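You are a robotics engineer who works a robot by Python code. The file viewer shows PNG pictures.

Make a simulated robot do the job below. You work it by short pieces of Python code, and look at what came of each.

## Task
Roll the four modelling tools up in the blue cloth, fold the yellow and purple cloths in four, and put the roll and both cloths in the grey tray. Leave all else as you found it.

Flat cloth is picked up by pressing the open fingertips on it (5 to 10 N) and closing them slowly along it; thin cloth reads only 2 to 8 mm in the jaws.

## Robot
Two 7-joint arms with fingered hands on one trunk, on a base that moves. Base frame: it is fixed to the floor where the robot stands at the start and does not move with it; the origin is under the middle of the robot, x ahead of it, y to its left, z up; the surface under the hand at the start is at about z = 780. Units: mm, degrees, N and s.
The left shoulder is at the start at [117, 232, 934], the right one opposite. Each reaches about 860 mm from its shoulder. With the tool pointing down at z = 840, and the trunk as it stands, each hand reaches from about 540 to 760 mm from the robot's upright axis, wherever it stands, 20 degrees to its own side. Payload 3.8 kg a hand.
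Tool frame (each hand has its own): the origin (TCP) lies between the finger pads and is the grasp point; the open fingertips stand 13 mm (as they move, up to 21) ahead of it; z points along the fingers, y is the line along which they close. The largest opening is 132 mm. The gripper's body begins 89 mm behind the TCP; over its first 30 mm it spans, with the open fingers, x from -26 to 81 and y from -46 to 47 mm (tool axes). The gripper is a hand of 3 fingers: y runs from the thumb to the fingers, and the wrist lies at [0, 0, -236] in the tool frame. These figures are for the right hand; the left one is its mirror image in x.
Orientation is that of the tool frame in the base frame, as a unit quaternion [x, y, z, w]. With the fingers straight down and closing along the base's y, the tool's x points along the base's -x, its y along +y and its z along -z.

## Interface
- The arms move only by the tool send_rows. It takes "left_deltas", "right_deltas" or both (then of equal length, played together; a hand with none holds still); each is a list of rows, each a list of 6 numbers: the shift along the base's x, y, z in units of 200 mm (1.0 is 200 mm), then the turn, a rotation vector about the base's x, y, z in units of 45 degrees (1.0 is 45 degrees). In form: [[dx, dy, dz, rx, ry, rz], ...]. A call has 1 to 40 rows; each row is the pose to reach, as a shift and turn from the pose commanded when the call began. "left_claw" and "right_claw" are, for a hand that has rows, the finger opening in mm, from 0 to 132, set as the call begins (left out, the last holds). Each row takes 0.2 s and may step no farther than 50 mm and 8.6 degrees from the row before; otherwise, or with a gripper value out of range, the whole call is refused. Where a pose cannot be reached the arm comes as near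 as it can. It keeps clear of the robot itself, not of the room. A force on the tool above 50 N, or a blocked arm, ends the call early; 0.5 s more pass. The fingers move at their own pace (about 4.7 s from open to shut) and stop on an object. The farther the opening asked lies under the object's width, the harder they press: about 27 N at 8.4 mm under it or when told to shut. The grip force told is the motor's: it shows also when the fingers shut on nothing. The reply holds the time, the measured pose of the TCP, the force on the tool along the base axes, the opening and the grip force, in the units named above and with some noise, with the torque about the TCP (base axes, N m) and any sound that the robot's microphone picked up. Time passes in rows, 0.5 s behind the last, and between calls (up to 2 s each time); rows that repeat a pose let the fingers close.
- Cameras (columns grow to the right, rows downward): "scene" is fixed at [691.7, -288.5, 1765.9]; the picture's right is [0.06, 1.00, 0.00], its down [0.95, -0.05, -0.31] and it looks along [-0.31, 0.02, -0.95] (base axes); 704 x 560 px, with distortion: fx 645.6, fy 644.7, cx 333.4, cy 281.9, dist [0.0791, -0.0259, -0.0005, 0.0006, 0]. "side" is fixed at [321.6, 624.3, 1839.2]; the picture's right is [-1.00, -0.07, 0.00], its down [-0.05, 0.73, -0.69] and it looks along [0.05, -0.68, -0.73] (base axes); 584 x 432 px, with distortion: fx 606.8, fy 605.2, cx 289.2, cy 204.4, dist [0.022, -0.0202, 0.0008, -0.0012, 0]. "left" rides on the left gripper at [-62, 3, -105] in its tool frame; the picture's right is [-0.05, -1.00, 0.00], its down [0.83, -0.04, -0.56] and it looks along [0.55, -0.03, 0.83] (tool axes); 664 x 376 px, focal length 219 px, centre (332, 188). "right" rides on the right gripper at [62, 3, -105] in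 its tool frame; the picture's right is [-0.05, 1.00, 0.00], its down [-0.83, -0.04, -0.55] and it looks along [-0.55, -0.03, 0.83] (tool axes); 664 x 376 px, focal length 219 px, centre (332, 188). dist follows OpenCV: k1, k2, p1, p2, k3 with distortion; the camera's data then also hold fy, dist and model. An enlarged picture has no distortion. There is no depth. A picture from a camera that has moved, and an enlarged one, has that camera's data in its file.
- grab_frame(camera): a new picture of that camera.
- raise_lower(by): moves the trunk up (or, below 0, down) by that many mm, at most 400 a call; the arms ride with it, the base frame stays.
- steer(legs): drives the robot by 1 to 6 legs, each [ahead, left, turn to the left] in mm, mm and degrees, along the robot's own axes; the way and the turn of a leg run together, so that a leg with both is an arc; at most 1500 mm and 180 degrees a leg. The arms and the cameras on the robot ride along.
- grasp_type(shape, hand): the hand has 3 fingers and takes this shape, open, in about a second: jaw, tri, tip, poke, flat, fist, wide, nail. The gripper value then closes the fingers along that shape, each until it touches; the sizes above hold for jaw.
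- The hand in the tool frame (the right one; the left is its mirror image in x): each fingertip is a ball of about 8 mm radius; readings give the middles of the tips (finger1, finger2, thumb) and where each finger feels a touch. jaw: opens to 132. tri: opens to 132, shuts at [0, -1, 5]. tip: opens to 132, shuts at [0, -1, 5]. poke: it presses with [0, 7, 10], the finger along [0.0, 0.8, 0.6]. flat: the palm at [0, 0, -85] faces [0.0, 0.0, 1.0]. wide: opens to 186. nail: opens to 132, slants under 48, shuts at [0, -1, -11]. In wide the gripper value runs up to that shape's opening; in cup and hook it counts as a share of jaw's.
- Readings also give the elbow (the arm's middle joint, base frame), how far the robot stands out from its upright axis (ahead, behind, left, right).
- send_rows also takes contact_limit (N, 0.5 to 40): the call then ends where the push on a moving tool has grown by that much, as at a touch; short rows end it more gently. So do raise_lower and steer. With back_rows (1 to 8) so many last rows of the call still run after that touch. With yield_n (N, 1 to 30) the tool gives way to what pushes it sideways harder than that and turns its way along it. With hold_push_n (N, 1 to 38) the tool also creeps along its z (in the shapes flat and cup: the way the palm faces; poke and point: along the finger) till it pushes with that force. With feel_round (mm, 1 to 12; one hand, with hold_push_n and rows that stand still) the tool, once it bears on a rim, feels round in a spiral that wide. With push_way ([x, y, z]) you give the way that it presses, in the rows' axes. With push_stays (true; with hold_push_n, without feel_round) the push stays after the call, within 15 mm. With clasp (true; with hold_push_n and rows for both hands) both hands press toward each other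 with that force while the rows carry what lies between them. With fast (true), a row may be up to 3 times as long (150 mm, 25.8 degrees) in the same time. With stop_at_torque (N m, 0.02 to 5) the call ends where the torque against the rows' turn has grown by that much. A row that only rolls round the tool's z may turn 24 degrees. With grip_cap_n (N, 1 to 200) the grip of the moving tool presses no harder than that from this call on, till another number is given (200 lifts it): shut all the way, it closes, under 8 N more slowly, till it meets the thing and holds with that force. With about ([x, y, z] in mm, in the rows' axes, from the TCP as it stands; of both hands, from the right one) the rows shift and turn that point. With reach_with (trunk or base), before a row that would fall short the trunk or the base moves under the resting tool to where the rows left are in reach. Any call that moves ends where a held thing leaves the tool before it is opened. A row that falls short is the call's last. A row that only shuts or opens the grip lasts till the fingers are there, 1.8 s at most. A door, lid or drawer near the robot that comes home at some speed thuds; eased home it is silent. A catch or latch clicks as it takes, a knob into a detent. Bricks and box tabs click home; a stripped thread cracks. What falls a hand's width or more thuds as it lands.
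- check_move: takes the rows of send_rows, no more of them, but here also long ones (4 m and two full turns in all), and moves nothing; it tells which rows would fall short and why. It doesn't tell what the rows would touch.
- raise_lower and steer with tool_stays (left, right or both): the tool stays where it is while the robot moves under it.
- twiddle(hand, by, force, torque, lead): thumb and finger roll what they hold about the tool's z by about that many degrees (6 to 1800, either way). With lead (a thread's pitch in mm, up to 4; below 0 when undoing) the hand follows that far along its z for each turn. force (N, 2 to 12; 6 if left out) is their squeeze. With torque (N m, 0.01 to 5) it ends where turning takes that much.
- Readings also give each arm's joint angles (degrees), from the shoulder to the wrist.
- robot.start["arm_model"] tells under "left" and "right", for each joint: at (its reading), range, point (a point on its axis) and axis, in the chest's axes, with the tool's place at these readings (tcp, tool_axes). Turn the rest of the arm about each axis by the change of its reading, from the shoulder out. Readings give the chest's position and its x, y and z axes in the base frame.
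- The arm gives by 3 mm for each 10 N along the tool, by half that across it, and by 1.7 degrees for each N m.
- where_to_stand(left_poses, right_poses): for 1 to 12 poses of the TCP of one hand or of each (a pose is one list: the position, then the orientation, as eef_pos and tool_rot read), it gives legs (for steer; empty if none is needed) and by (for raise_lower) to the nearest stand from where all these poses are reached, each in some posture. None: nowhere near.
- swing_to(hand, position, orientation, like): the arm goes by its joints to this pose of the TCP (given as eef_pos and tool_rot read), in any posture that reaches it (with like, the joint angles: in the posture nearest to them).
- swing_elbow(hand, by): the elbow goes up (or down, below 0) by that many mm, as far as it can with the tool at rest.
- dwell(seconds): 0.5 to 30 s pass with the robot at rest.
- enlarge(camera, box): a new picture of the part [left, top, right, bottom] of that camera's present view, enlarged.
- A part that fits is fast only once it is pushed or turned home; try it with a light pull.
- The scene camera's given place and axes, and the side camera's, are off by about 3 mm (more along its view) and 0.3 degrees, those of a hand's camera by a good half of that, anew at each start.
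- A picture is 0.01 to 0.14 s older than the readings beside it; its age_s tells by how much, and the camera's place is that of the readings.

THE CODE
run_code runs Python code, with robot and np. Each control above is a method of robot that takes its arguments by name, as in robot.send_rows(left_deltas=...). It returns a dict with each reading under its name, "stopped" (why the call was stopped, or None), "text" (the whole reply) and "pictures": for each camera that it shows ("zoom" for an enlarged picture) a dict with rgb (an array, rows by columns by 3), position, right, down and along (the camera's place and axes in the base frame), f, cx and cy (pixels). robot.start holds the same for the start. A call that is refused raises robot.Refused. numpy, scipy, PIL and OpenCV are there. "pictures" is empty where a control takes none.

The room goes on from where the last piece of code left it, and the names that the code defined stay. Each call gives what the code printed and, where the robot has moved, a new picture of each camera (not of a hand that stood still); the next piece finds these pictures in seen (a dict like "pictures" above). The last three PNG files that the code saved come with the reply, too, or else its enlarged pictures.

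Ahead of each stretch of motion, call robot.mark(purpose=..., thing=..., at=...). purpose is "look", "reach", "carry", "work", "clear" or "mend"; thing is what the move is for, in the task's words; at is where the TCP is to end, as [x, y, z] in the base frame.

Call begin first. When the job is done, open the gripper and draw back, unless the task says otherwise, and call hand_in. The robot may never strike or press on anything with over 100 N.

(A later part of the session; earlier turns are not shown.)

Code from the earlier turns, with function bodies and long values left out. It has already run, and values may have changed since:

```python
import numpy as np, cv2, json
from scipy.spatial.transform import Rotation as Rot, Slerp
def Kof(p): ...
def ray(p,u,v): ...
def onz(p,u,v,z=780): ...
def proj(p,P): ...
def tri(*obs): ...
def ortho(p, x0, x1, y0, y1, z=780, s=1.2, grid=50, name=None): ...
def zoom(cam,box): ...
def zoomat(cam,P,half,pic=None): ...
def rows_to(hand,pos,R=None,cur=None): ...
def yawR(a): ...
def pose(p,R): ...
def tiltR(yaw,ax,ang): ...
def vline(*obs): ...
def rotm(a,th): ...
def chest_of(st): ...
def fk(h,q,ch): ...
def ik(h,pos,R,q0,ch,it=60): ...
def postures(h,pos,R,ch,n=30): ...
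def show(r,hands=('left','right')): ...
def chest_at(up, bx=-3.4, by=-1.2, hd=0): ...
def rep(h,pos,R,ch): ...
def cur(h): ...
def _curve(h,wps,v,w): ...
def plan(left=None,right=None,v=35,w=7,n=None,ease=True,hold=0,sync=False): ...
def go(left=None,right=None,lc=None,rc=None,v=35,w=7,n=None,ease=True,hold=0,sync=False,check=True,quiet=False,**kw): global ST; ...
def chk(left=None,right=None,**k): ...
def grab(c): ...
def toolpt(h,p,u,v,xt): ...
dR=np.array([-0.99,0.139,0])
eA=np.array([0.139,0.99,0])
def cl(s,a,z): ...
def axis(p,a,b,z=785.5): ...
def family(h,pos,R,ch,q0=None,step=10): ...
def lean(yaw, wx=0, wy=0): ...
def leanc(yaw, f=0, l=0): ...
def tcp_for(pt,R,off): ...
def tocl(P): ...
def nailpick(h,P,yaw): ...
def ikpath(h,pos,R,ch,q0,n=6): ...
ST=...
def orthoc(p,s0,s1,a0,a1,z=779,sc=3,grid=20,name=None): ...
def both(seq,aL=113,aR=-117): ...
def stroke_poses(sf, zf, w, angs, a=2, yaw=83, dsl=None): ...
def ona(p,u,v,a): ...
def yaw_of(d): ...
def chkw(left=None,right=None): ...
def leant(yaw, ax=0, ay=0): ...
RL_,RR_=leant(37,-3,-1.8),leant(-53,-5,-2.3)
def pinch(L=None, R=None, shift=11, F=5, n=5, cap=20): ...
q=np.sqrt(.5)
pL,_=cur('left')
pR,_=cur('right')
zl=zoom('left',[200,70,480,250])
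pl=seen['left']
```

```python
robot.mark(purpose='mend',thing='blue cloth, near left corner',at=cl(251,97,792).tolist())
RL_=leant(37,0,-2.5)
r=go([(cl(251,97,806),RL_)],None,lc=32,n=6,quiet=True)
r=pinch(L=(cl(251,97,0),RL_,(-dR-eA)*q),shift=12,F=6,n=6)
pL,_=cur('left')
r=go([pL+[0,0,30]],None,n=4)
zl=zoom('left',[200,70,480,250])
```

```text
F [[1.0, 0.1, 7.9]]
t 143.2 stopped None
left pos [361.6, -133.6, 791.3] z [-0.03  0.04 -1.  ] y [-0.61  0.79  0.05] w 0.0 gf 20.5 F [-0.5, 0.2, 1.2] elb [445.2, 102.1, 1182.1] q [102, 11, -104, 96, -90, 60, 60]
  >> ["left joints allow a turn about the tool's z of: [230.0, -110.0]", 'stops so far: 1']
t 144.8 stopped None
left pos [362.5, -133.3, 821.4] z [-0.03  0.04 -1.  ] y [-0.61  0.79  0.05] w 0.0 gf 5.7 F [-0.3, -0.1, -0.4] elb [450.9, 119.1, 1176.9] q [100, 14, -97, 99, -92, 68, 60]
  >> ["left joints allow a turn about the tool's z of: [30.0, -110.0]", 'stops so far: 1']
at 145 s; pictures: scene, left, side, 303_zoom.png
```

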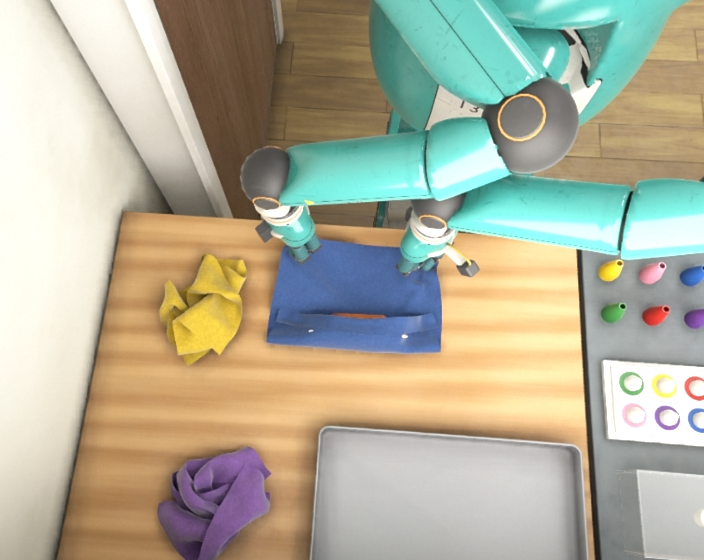

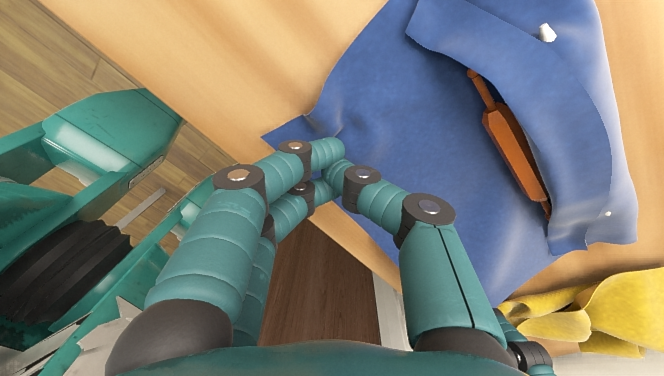

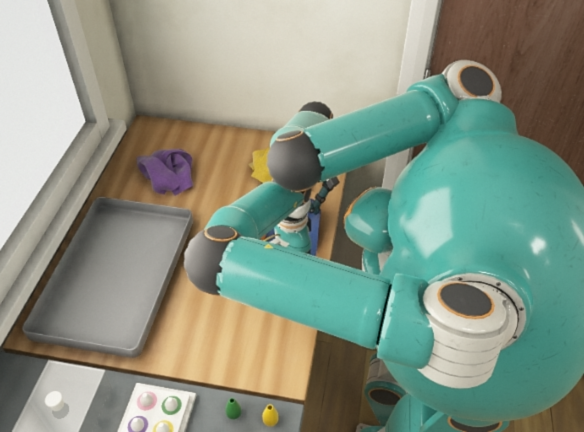

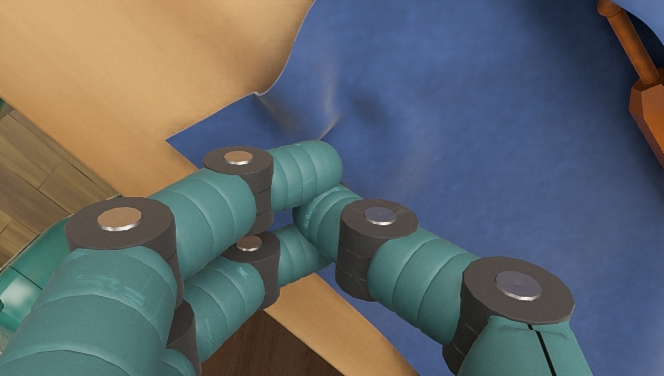

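```python
import glob
fs=sorted(glob.glob('*.png'));print(fs[-22:])
print(ST['left_fingertips'],ST['right_fingertips'])
```

```text
['a.png', 'b.png', 'c.png']
[[-12.0, 2.4, 3.8], [12.0, -0.1, 3.6], [-0.5, -1.9, 2.5]] [[12.3, 3.9, 6.9], [-12.0, 4.7, 5.4], [0.4, -6.2, 4.2]]
at 145 s; pictures: none, as the robot has not moved
```

```python
c=tocl(onz(zl,166,141,779));print(c)
RL_=leant(37,0,-1.4)
r=go([(cl(c[0]-31,c[1]-31,803),RL_)],None,lc=36,n=7,quiet=True)
t0=np.array(r['left_torque']);f0=np.array(r['left_wrist_force']);print(t0,f0,r['left_fingertips'])
r=go([cl(c[0]-31,c[1]-31,793.5)],None,v=10,quiet=True)
r=go([cur('left')[0]],None,n=6,hold_push_n=9,check=False)
def load(h,r,t0=np.zeros(3),f0=np.zeros(3)):
    R=Rot.from_quat(r[h+'_tool_rot']);F=R.inv().apply(np.array(r[h+'_wrist_force'])-f0);T=R.inv().apply(np.array(r[h+'_torque'])-t0)
    print(h,'F',F.round(1),'T',T.round(3),'centre of load x,y',np.round([-T[1]/F[2]*1000,T[0]/F[2]*1000],1),r[h+'_fingertips'],r.get(h+'_touch'))
load('left',r,t0,f0)
zl=zoom('left',[200,70,480,250])
```

```text
[279.6 126.6 779. ]
[0.02 0.   0.01] [ 0.  -0.1 -0.1] [[-12.8, 26.0, 4.8], [11.6, 25.9, 4.8], [-0.1, -27.0, 3.5]]
t 149.4 stopped None
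left pos [357.8, -127.0, 792.5] z [-0.01  0.01 -1.  ] y [-0.6   0.8   0.02] w 36.0 gf 0.0 F [-0.1, 0.0, 8.1] elb [451.0, 123.2, 1158.9] q [97, 14, -100, 100, -97, 65, 62]
  >> ["left joints allow a turn about the tool's z of: [230.0, -110.0]", 'stops so far: 1']
left F [ 0.   0.3 -8.2] T [ 0.192 -0.056 -0.001] centre of load x,y [ -6.8 -23.4] [[-12.8, 26.0, 4.8], [11.6, 25.9, 4.8], [-0.1, -27.0, 3.5]] None
at 149 s; pictures: scene, left, side, 310_zoom.png
```

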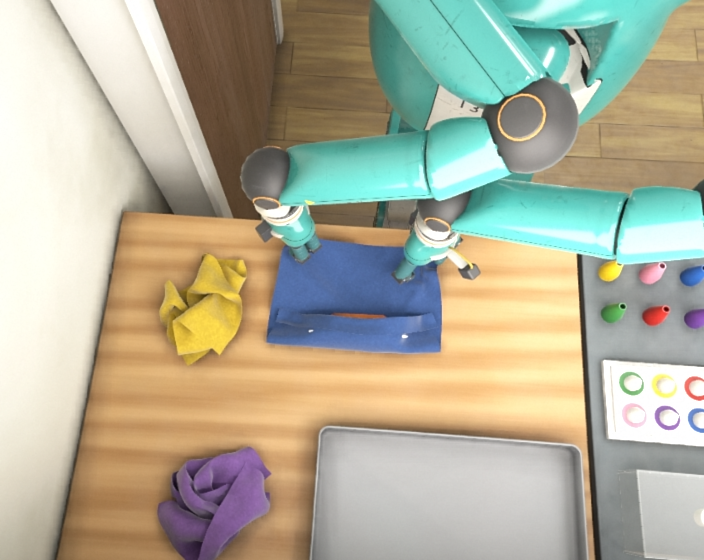

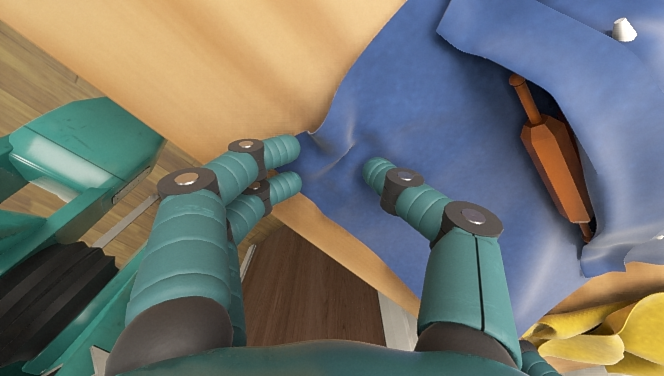

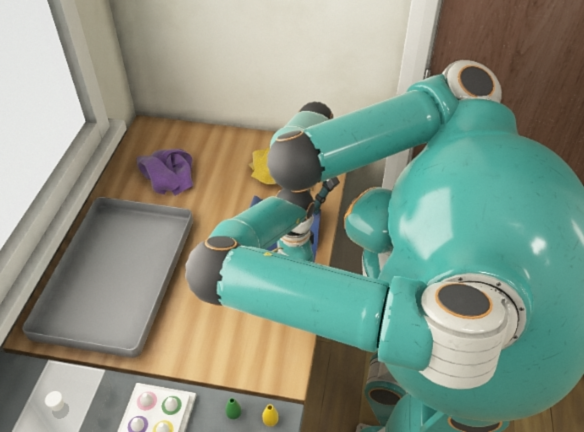

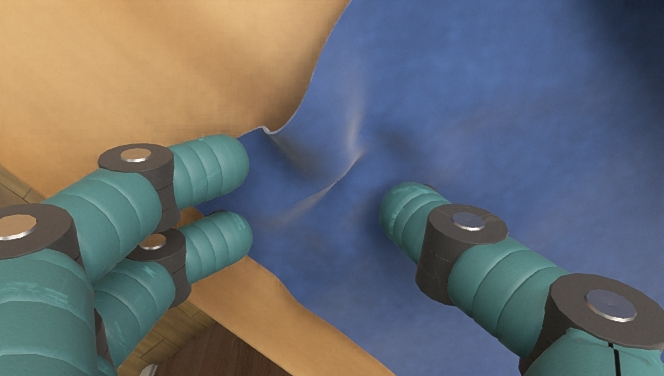

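```python
p,R=cur('left'); th=p+R.apply([0,-27,12]); R2=leant(37,0,1.2)
r=go([(th-R2.apply([0,-27,12]),R2)],None,n=2,hold=3,hold_push_n=9,check=False)
load('left',r,t0,f0)
```

```text
t 150.9 stopped None
left pos [357.3, -125.7, 792.4] z [ 0.01 -0.01 -1.  ] y [-0.6   0.8  -0.01] w 34.6 gf 0.1 F [0.0, 0.4, 9.9] elb [452.1, 125.9, 1160.9] q [97, 14, -100, 102, -100, 64, 65]
  >> ["left joints allow a turn about the tool's z of: [230.0, -110.0]", 'stops so far: 1']
left F [ -0.3   0.3 -10. ] T [-0.22  -0.091  0.002] centre of load x,y [-9.1 22. ] [[-12.8, 26.0, 4.8], [12.2, 25.2, 5.2], [0.1, -26.8, 4.5]] None
at 151 s; pictures: scene, side
```

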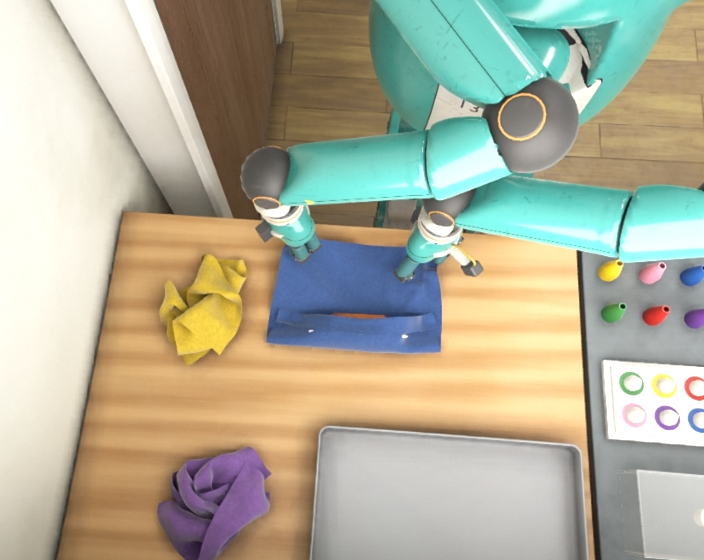

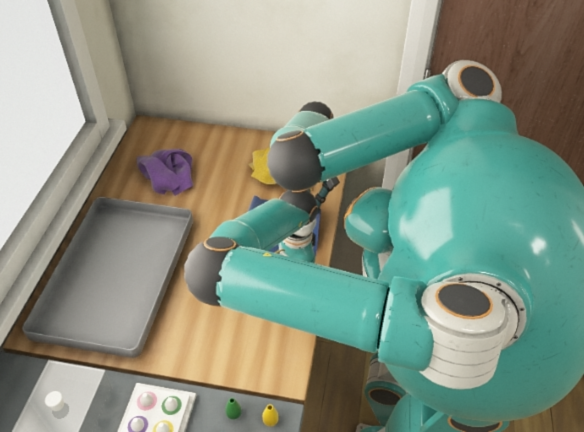

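```python
p,R=cur('left'); RL_=leant(37,0.5,0.1)
r=go([(p+[0,0,-0.3],RL_)],None,n=1,hold=2,hold_push_n=9,check=False,quiet=True); load('left',r,t0,f0)
p,_=cur('left')
r=go([p+12*(-dR-eA)*q+[0,0,-0.5]],None,n=6,ease=False,hold=3,hold_push_n=9,lc=0,grip_cap_n=20,check=False); load('left',r,t0,f0)
zl=zoom('left',[200,70,480,250])
pL,_=cur('left')
r=go([pL+[0,0,30]],None,n=4); print(r['left_fingertips'])
zl=zoom('left',[200,70,480,250])
```

```text
left F [ 0.5 -0.4 -8. ] T [-0.162 -0.085  0.001] centre of load x,y [-10.6  20.2] [[-12.3, 25.9, 5.6], [11.3, 25.9, 5.6], [1.0, -27.9, 4.3]] None
t 154.2 stopped None
left pos [364.3, -136.3, 792.5] z [ 0.01 -0.   -1.  ] y [-0.6   0.8  -0.01] w 0.0 gf 19.6 F [0.1, -0.3, 7.4] elb [450.2, 119.0, 1158.9] q [98, 13, -99, 98, -99, 65, 63]
  >> ["left joints allow a turn about the tool's z of: [230.0, -110.0]", 'stops so far: 1']
left F [-0.  -0.3 -7.5] T [ 0.01 -0.03  0.  ] centre of load x,y [-4.  -1.3] [[-11.5, 4.0, 5.3], [11.9, 4.6, 5.1], [0.1, -7.0, 3.6]] None
t 155.4 stopped None
left pos [364.7, -135.1, 819.2] z [ 0.01 -0.   -1.  ] y [-0.6   0.8  -0.01] w 0.0 gf 20.1 F [-0.3, -0.2, -0.5] elb [452.9, 123.0, 1176.1] q [100, 15, -97, 101, -96, 67, 63]
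  >> ["left joints allow a turn about the tool's z of: [20.0, -110.0]", 'stops so far: 1']
[[-11.5, 4.0, 5.3], [11.5, -1.2, 2.9], [0.5, -3.9, 2.8]]
at 155 s; pictures: scene, left, side, 316_zoom.png, 319_zoom.png
```

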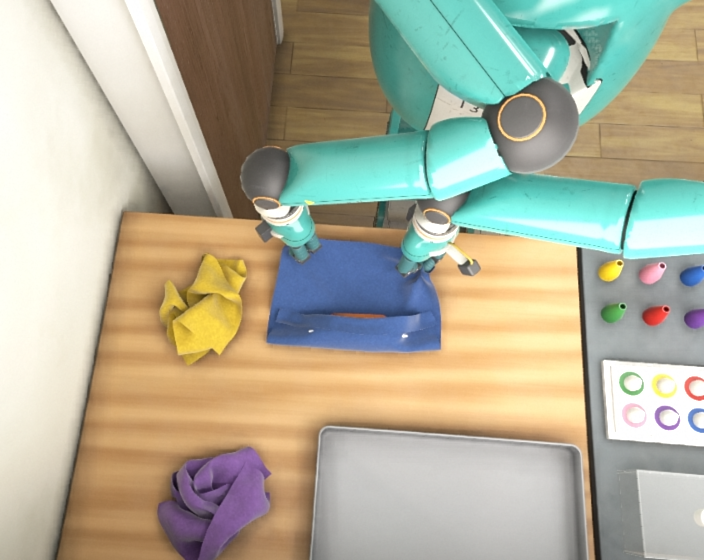

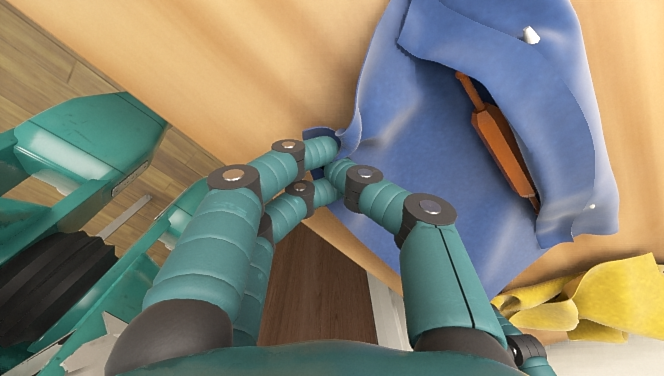

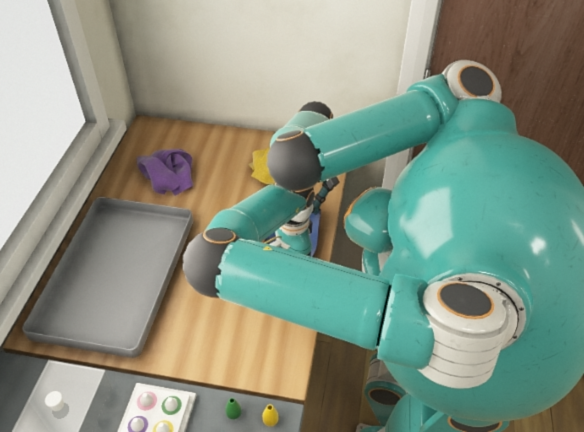

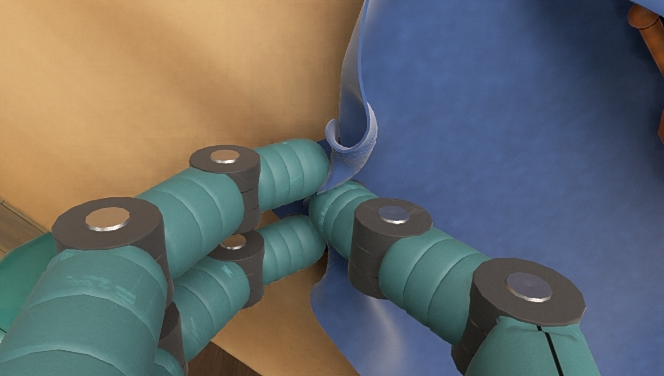

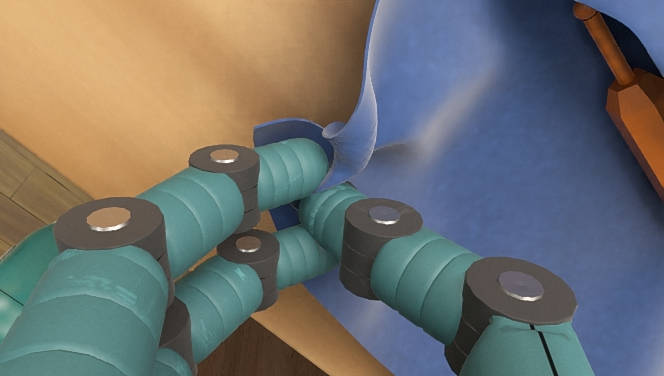

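```python
robot.mark(purpose='work',thing='blue cloth, wind its long part round the tools',at=cl(82,-106,797).tolist())
RL2=leant(37,-4,0)
Lw=[(cl(228,96,850),RL2),(cl(195,100,876),RL2),(cl(150,101,884),RL2)]
Rw=[(cl(236,-104,854),RR_),(cl(198,-106,882),RR_),(cl(148,-106,890),RR_)]
r=go(Lw,Rw,v=13,sync=True)
zs=zoom('scene',[250,240,460,400]); zside=zoom('side',[195,170,335,310])
```

```text
t 158.3 stopped None
left pos [455.3, -134.5, 883.8] z [-0.06 -0.04 -1.  ] y [-0.6  0.8  0. ] w 0.0 gf 19.9 F [-0.6, -1.6, -0.6] elb [462.0, 161.0, 1201.9] q [101, 23, -90, 90, -84, 71, 40]
right pos [428.3, -339.3, 889.4] z [-0.02  0.09 -1.  ] y [0.8  0.6  0.04] w 0.0 gf 20.3 F [-0.4, 1.6, -0.2] elb [363.1, -92.0, 1233.2] q [121, -16, 136, 115, 91, 74, 62]
  >> ["left joints allow a turn about the tool's z of: [210.0, -130.0]", "right joints allow a turn about the tool's z of: [110.0, -230.0]", 'stops so far: 1']
at 158 s; pictures: scene, right, left, side, 323_zoom.png, 324_zoom.png
```

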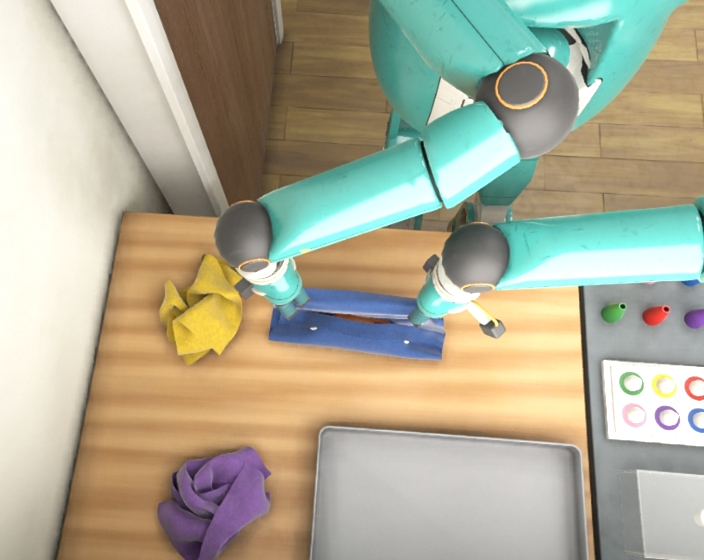

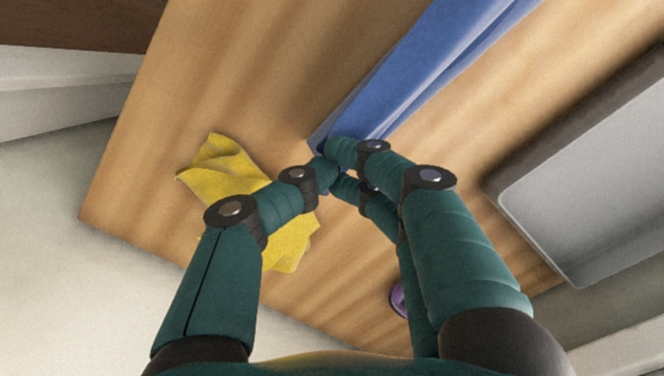

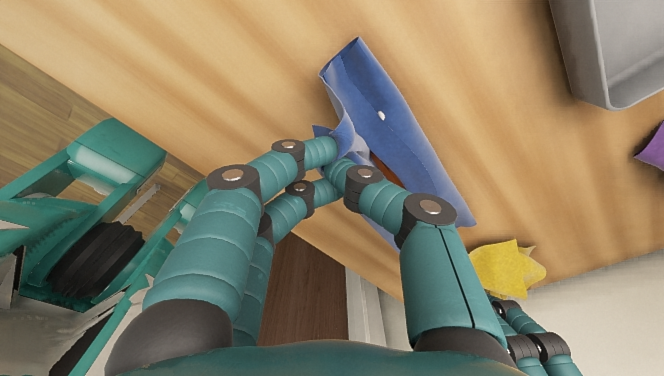

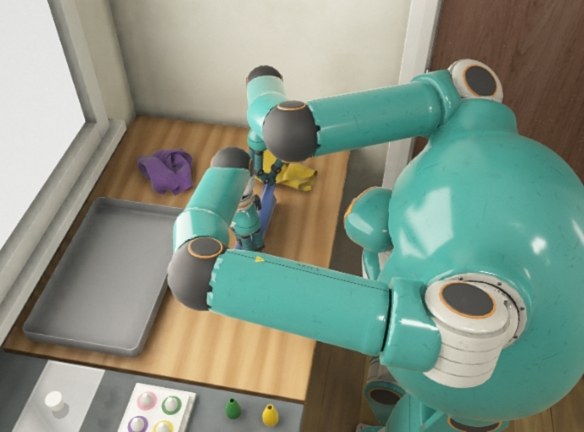

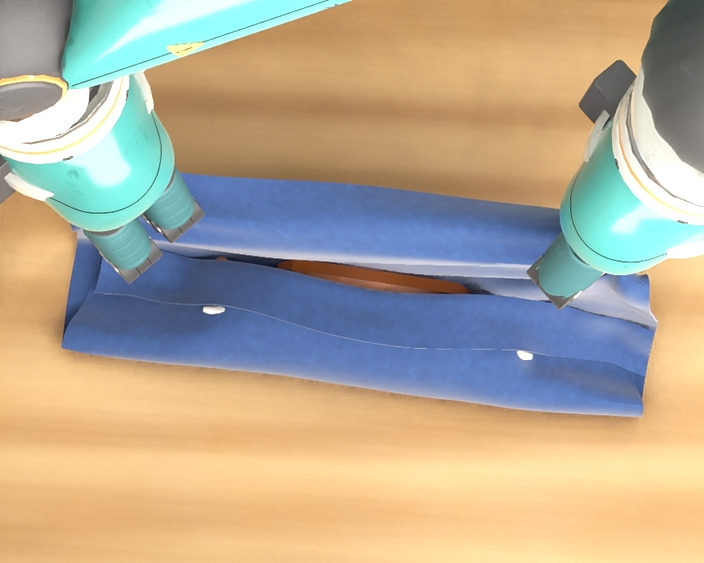

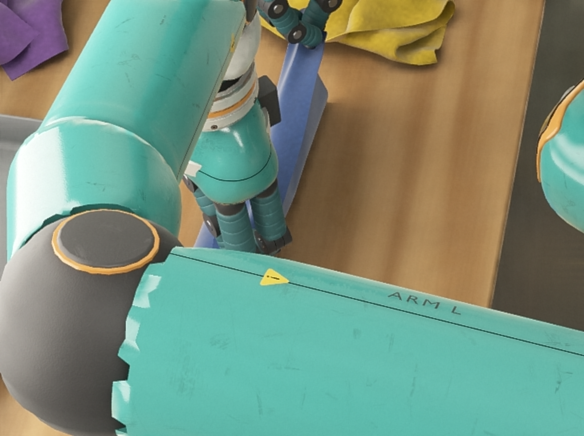

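```python
RL3=leanc(37,8,3); RR3=leanc(-53,12,-4)
Lw=[(cl(115,97,870),RL3),(cl(90,96,842),RL3),(cl(80,96,818),RL3)]
Rw=[(cl(112,-102,875),RR3),(cl(86,-101,846),RR3),(cl(76,-101,819),RR3)]
r=go(Lw,Rw,v=12,sync=True)
zs=zoom('scene',[250,260,460,420]); zl=zoom('left',[250,0,600,300]); zr=zoom('right',[250,0,650,250])
```

```text
t 160.8 stopped None
left pos [523.6, -148.4, 818.1] z [-0.14 -0.04 -0.99] y [-0.6   0.8   0.05] w 0.0 gf 20.0 F [-0.5, -0.3, -0.2] elb [448.9, 124.0, 1140.9] q [93, 13, -89, 60, -80, 73, 18]
right pos [500.6, -344.5, 818.9] z [-0.19  0.1  -0.98] y [ 0.79  0.61 -0.09] w 0.0 gf 20.1 F [-0.6, 0.0, -0.1] elb [386.0, -143.0, 1165.9] q [105, -10, 130, 83, 84, 78, 84]
  >> ["left joints allow a turn about the tool's z of: [190.0, -160.0]", "right joints allow a turn about the tool's z of: [80.0, -260.0]", 'stops so far: 1']
at 161 s; pictures: scene, right, left, side, 328_zoom.png, 329_zoom.png, 330_zoom.png
```

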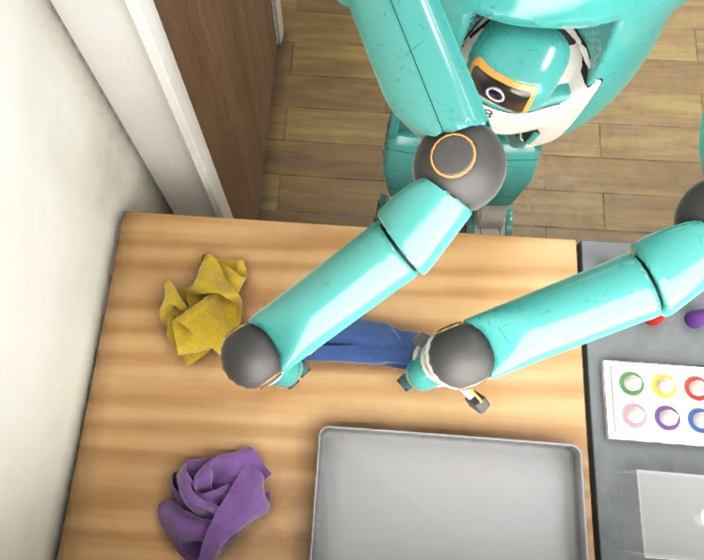

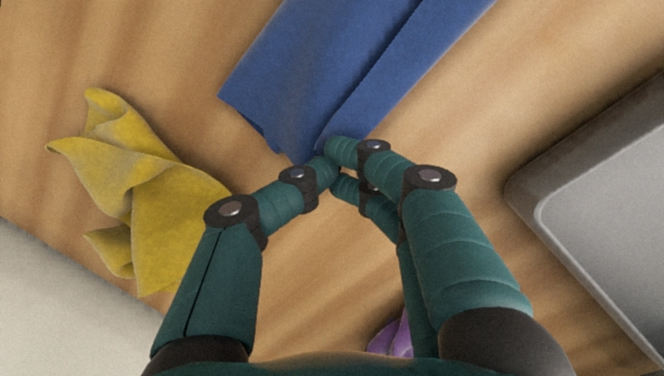

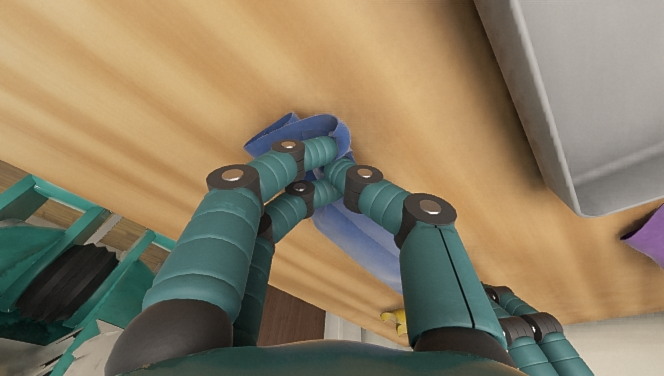

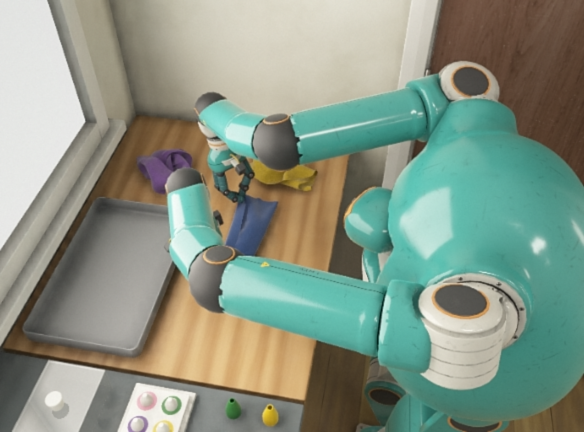

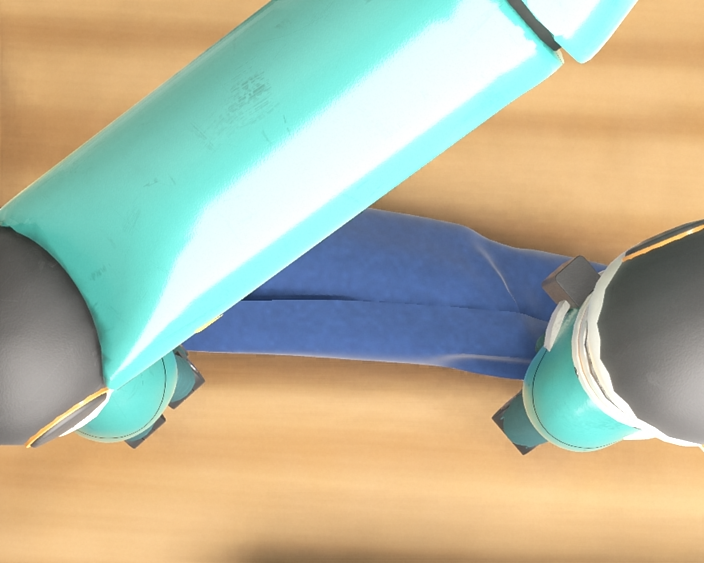

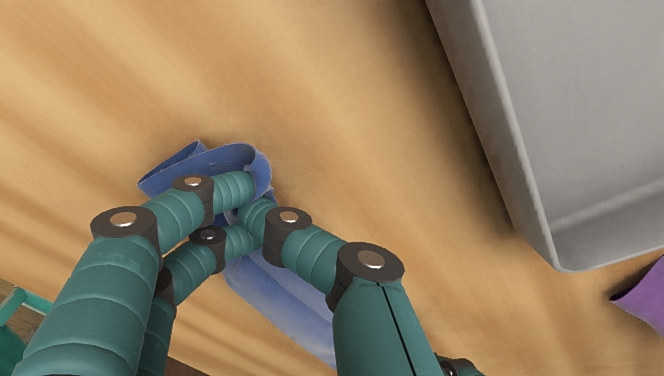

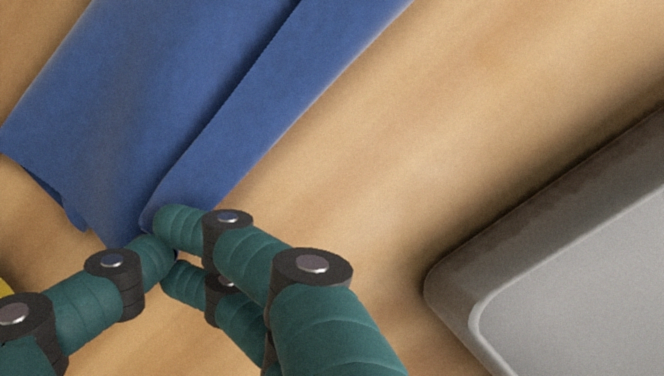

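```python
r=go([(cl(80,97,799),RL3)],[(cl(76,-102,799),RR3)],n=4,quiet=True)
robot.mark(purpose='clear',thing='blue cloth roll',at=[500,-440,870])
r=go([cur('left')[0]],[cur('right')[0]],n=3,lc=18,rc=18,quiet=True)
pL,_=cur('left');pR,_=cur('right')
Lw=[pL+[4,6,22],(cl(90,175,850),leanc(65,3,3))]
Rw=[pR+[4,-6,22],([500,-440,872],leanc(-25,3,-3))]
r=go(Lw,Rw,v=25,sync=True,lc=40)
zs=zoom('scene',[250,270,460,430]); zside=zoom('side',[195,170,325,300]); zl=zoom('left',[200,130,470,340])
```

```text
t 165.1 stopped None
left pos [524.2, -69.3, 849.9] z [-0.06 -0.05 -1.  ] y [-0.9   0.43  0.03] w 40.7 gf 0.0 F [-0.4, -0.3, -0.3] elb [468.0, 214.1, 1188.0] q [96, 31, -93, 85, -83, 68, 55]
right pos [499.7, -440.1, 871.5] z [-0.05  0.06 -1.  ] y [0.43 0.9  0.03] w 17.6 gf 0.0 F [0.0, 0.3, -0.4] elb [398.1, -191.1, 1197.9] q [107, -1, 126, 88, 86, 76, 43]
  >> ["left joints allow a turn about the tool's z of: [220.0, -120.0]", "right joints allow a turn about the tool's z of: [130.0, -220.0]", 'stops so far: 1']
at 165 s; pictures: scene, right, left, side, 338_zoom.png, 339_zoom.png, 340_zoom.png
```

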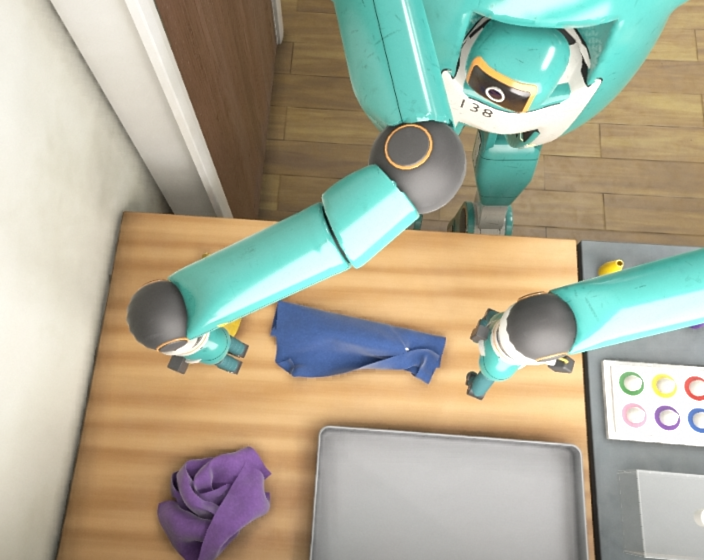

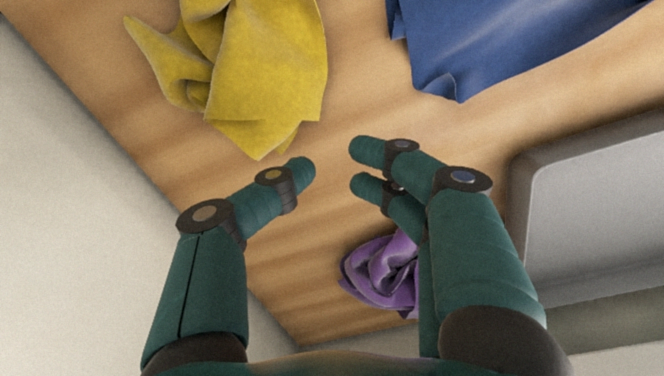

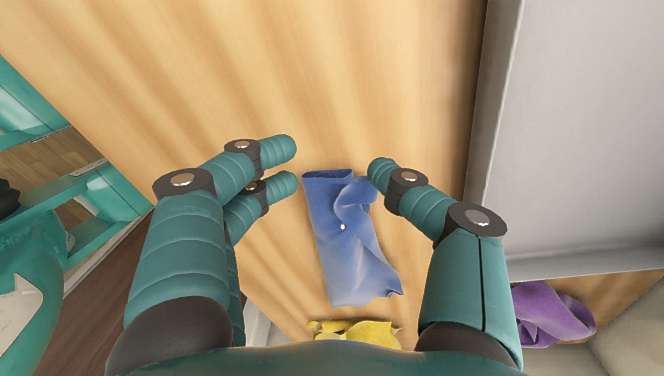

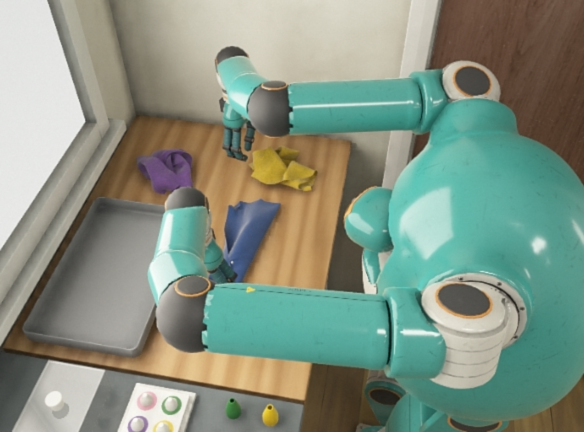

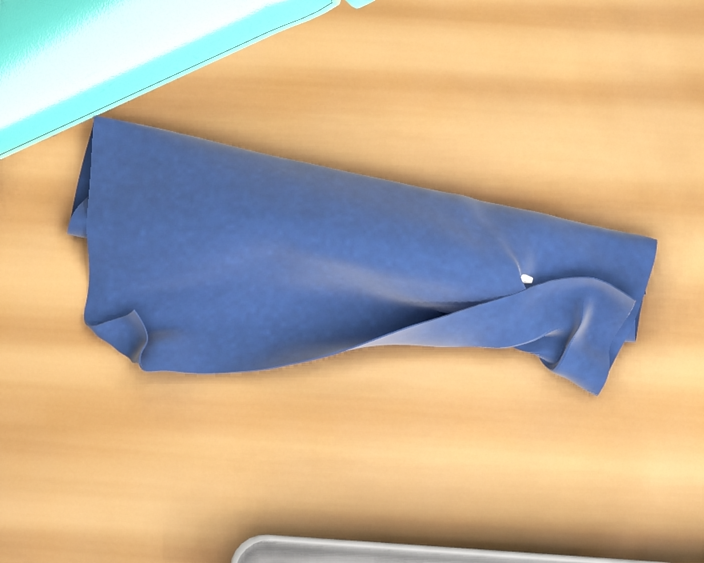

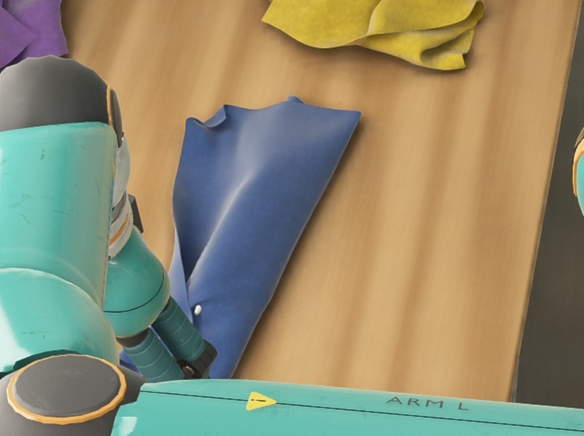

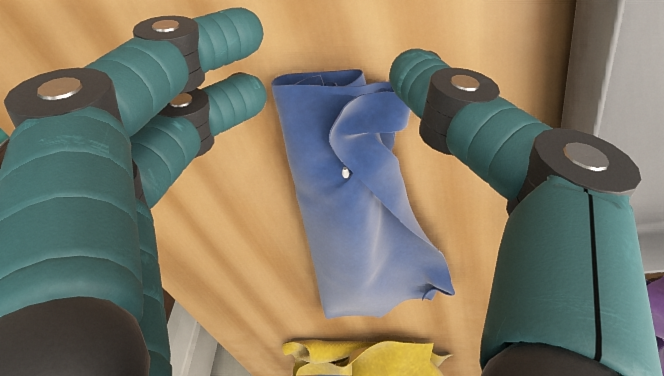

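```python
print('front',[tocl(onz(zs,*q_,787)) for q_ in[(94,116),(200,141),(350,172),(470,197),(560,222),(656,240)]])
print('tail',[tocl(onz(zs,*q_,781)) for q_ in[(86,322),(143,371),(230,374),(300,363),(400,346),(520,347),(599,395)]])
print('inner crease ends',tocl(onz(zs,70,235,783)),tocl(onz(zs,636,341,783)))
w=tri((zs,526,279),(zside,198,310),(zl,346,173));print('white tip',tocl(w[0]),w[1])
print('ridge',[tocl(onz(zs,*q_,808)) for q_ in[(290,260),(350,280),(430,300)]])
zs2=zoom('scene',[345,310,465,400]); zs3=zoom('scene',[255,290,375,390]); zl2=zoom('left',[285,155,405,245])
```

```text
front [array([ 172.6, -129.7,  787. ]), array([164.6, -79. , 787. ]), array([155.4,  -7.9, 787. ]), array([148.1,  48.5, 787. ]), array([139.6,  90.6, 787. ]), array([134.8, 135.1, 787. ])]
tail [array([  76.1, -123.3,  781. ]), array([ 55.8, -95. , 781. ]), array([ 57.8, -55.4, 781. ]), array([ 65.4, -24. , 781. ]), array([ 77. ,  20.9, 781. ]), array([ 81.1,  75.6, 781. ]), array([ 62.1, 112.4, 781. ])]
inner crease ends [ 115.7 -135.   783. ] [ 87.8 128.1 783. ]
white tip [106.   75.2 802.6] [2.1, 4.2, 4.0]
ridge [array([106.8, -32.1, 808. ]), array([ 99.9,  -4.5, 808. ]), array([ 93.8,  31.8, 808. ])]
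at 165 s; pictures: 342_zoom.png, 343_zoom.png, 344_zoom.png
```

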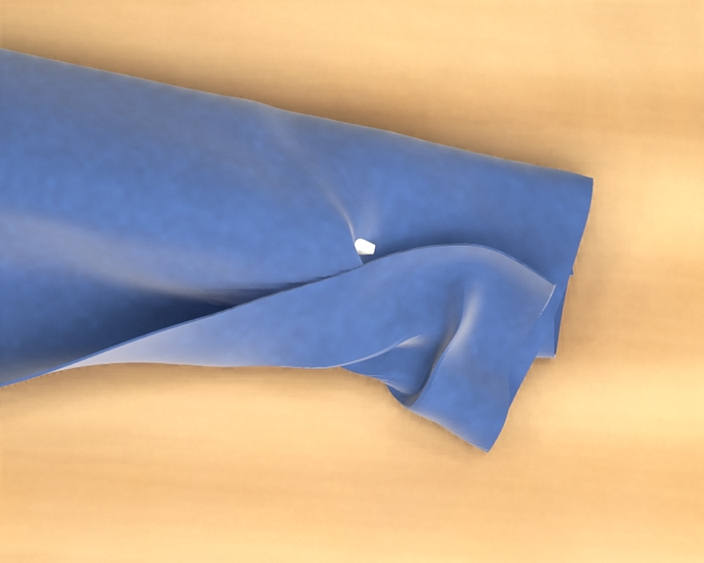

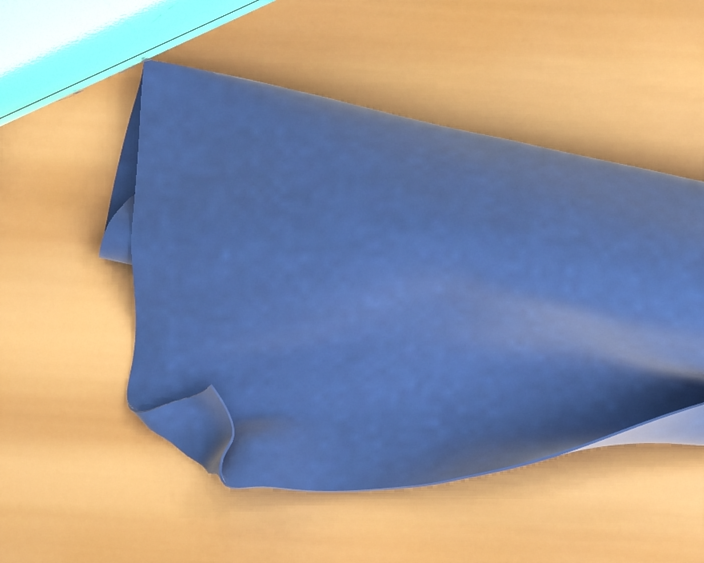

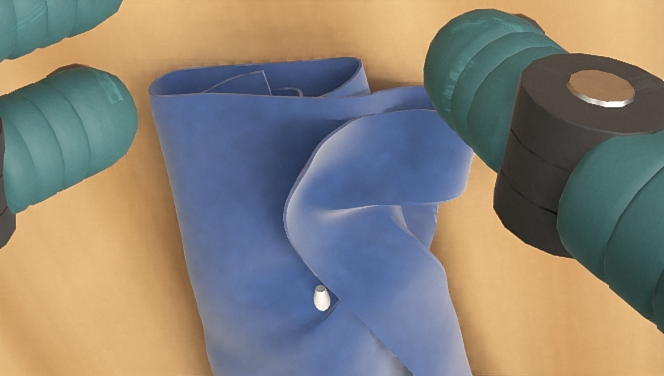

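```python
RG=leanc(75,0)
robot.mark(purpose='reach',thing='blue cloth roll',at=cl(127,0,793.5).tolist())
W=[(cl(112,80,850),leanc(72,0)),(cl(125,2,832),RG)]
for yw in(173,165): chkw(W+[(cl(127,0,794),RG),(cl(127,0,860),RG),([480,-100,865],yawR(120)),([482,10,840],yawR(yw)),([480,55,795],yawR(yw))])
r=go(W,None,lc=68,v=28,hold=1)
zl=zoom('left',[180,0,500,300])
orthoc(grab('left'),30,200,-110,110,z=787,sc=3.5,name='a.png');
```

```text
every row is in reach
every row is in reach
t 167.1 stopped None
left pos [466.9, -235.3, 832.3] z [-0.01  0.   -1.  ] y [-0.96  0.26  0.01] w 67.3 gf 0.0 F [-0.2, -0.1, -0.4] elb [411.9, 43.9, 1158.0] q [100, -2, -92, 56, -83, 72, 69]
  >> ["left joints allow a turn about the tool's z of: [240.0, -100.0]", 'stops so far: 1']
at 167 s; pictures: scene, left, side, a.png
```

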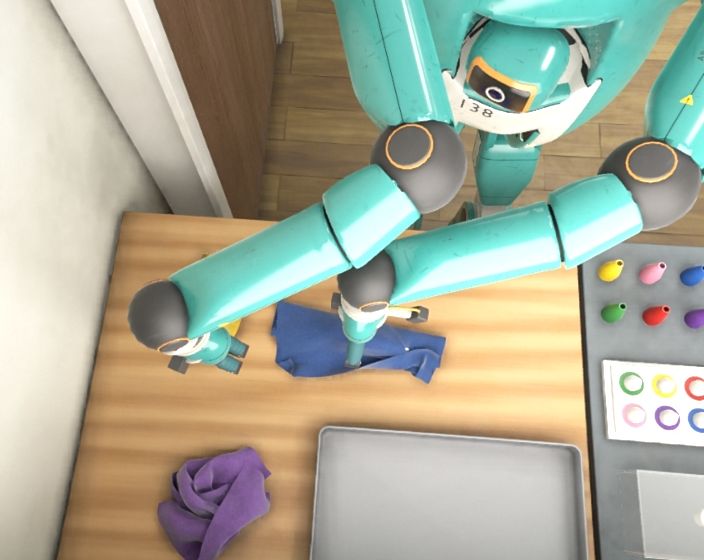

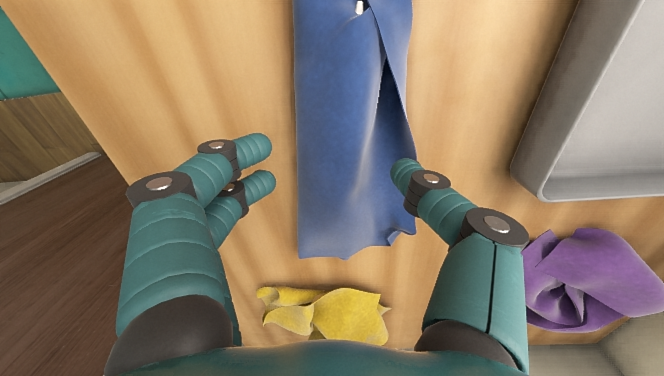

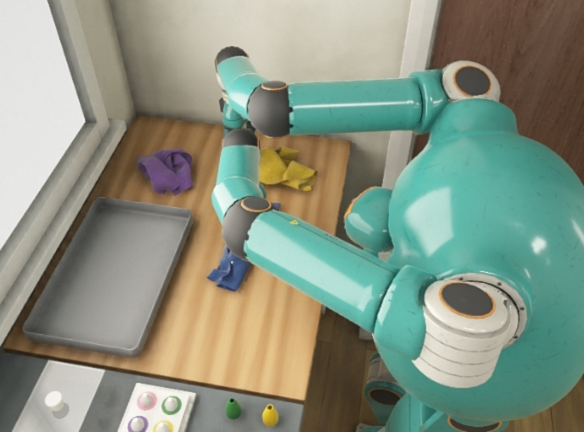

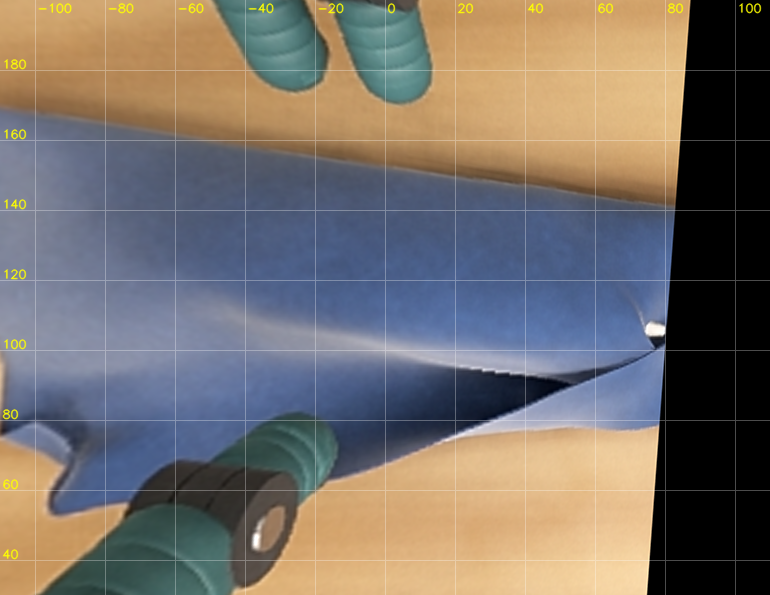

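```python
RG=leanc(74.5,0)
r=go([(cl(125.5,3,803),RG)],None,v=15,quiet=True)
r=go([cl(125.5,3,792.5)],None,v=4,contact_limit=3,quiet=True);print(r['stopped'],r['left_eef_pos'])
r=go([cur('left')[0]+[0,0,0.5]],None,n=1,hold=9,lc=0,grip_cap_n=6)
print(r['left_fingertips'])
zl=zoom('left',[180,0,500,300]); zs=zoom('scene',[250,270,460,430]); zside=zoom('side',[195,170,325,300])
```

```text
stopped in row 4 (left hand): the force on the tool changed by as much as was asked; the commanded pose now lies on the row's line, as far along as the tool got [466.3, -234.5, 792.5]
t 176.2 stopped None
left pos [466.1, -234.5, 793.7] z [ 0.   -0.01 -1.  ] y [-0.96  0.26 -0.01] w 36.4 gf 6.5 F [-1.1, 0.1, 2.3] elb [404.9, 40.9, 1134.1] q [97, -4, -95, 53, -85, 68, 68]
  >> ["left joints allow a turn about the tool's z of: [240.0, -100.0]", 'stops so far: 1']
[[-11.6, 8.1, 5.9], [12.4, 7.5, 5.4], [0.1, -51.8, 4.1]]
at 176 s; pictures: scene, left, side, 358_zoom.png, 359_zoom.png, 360_zoom.png
```

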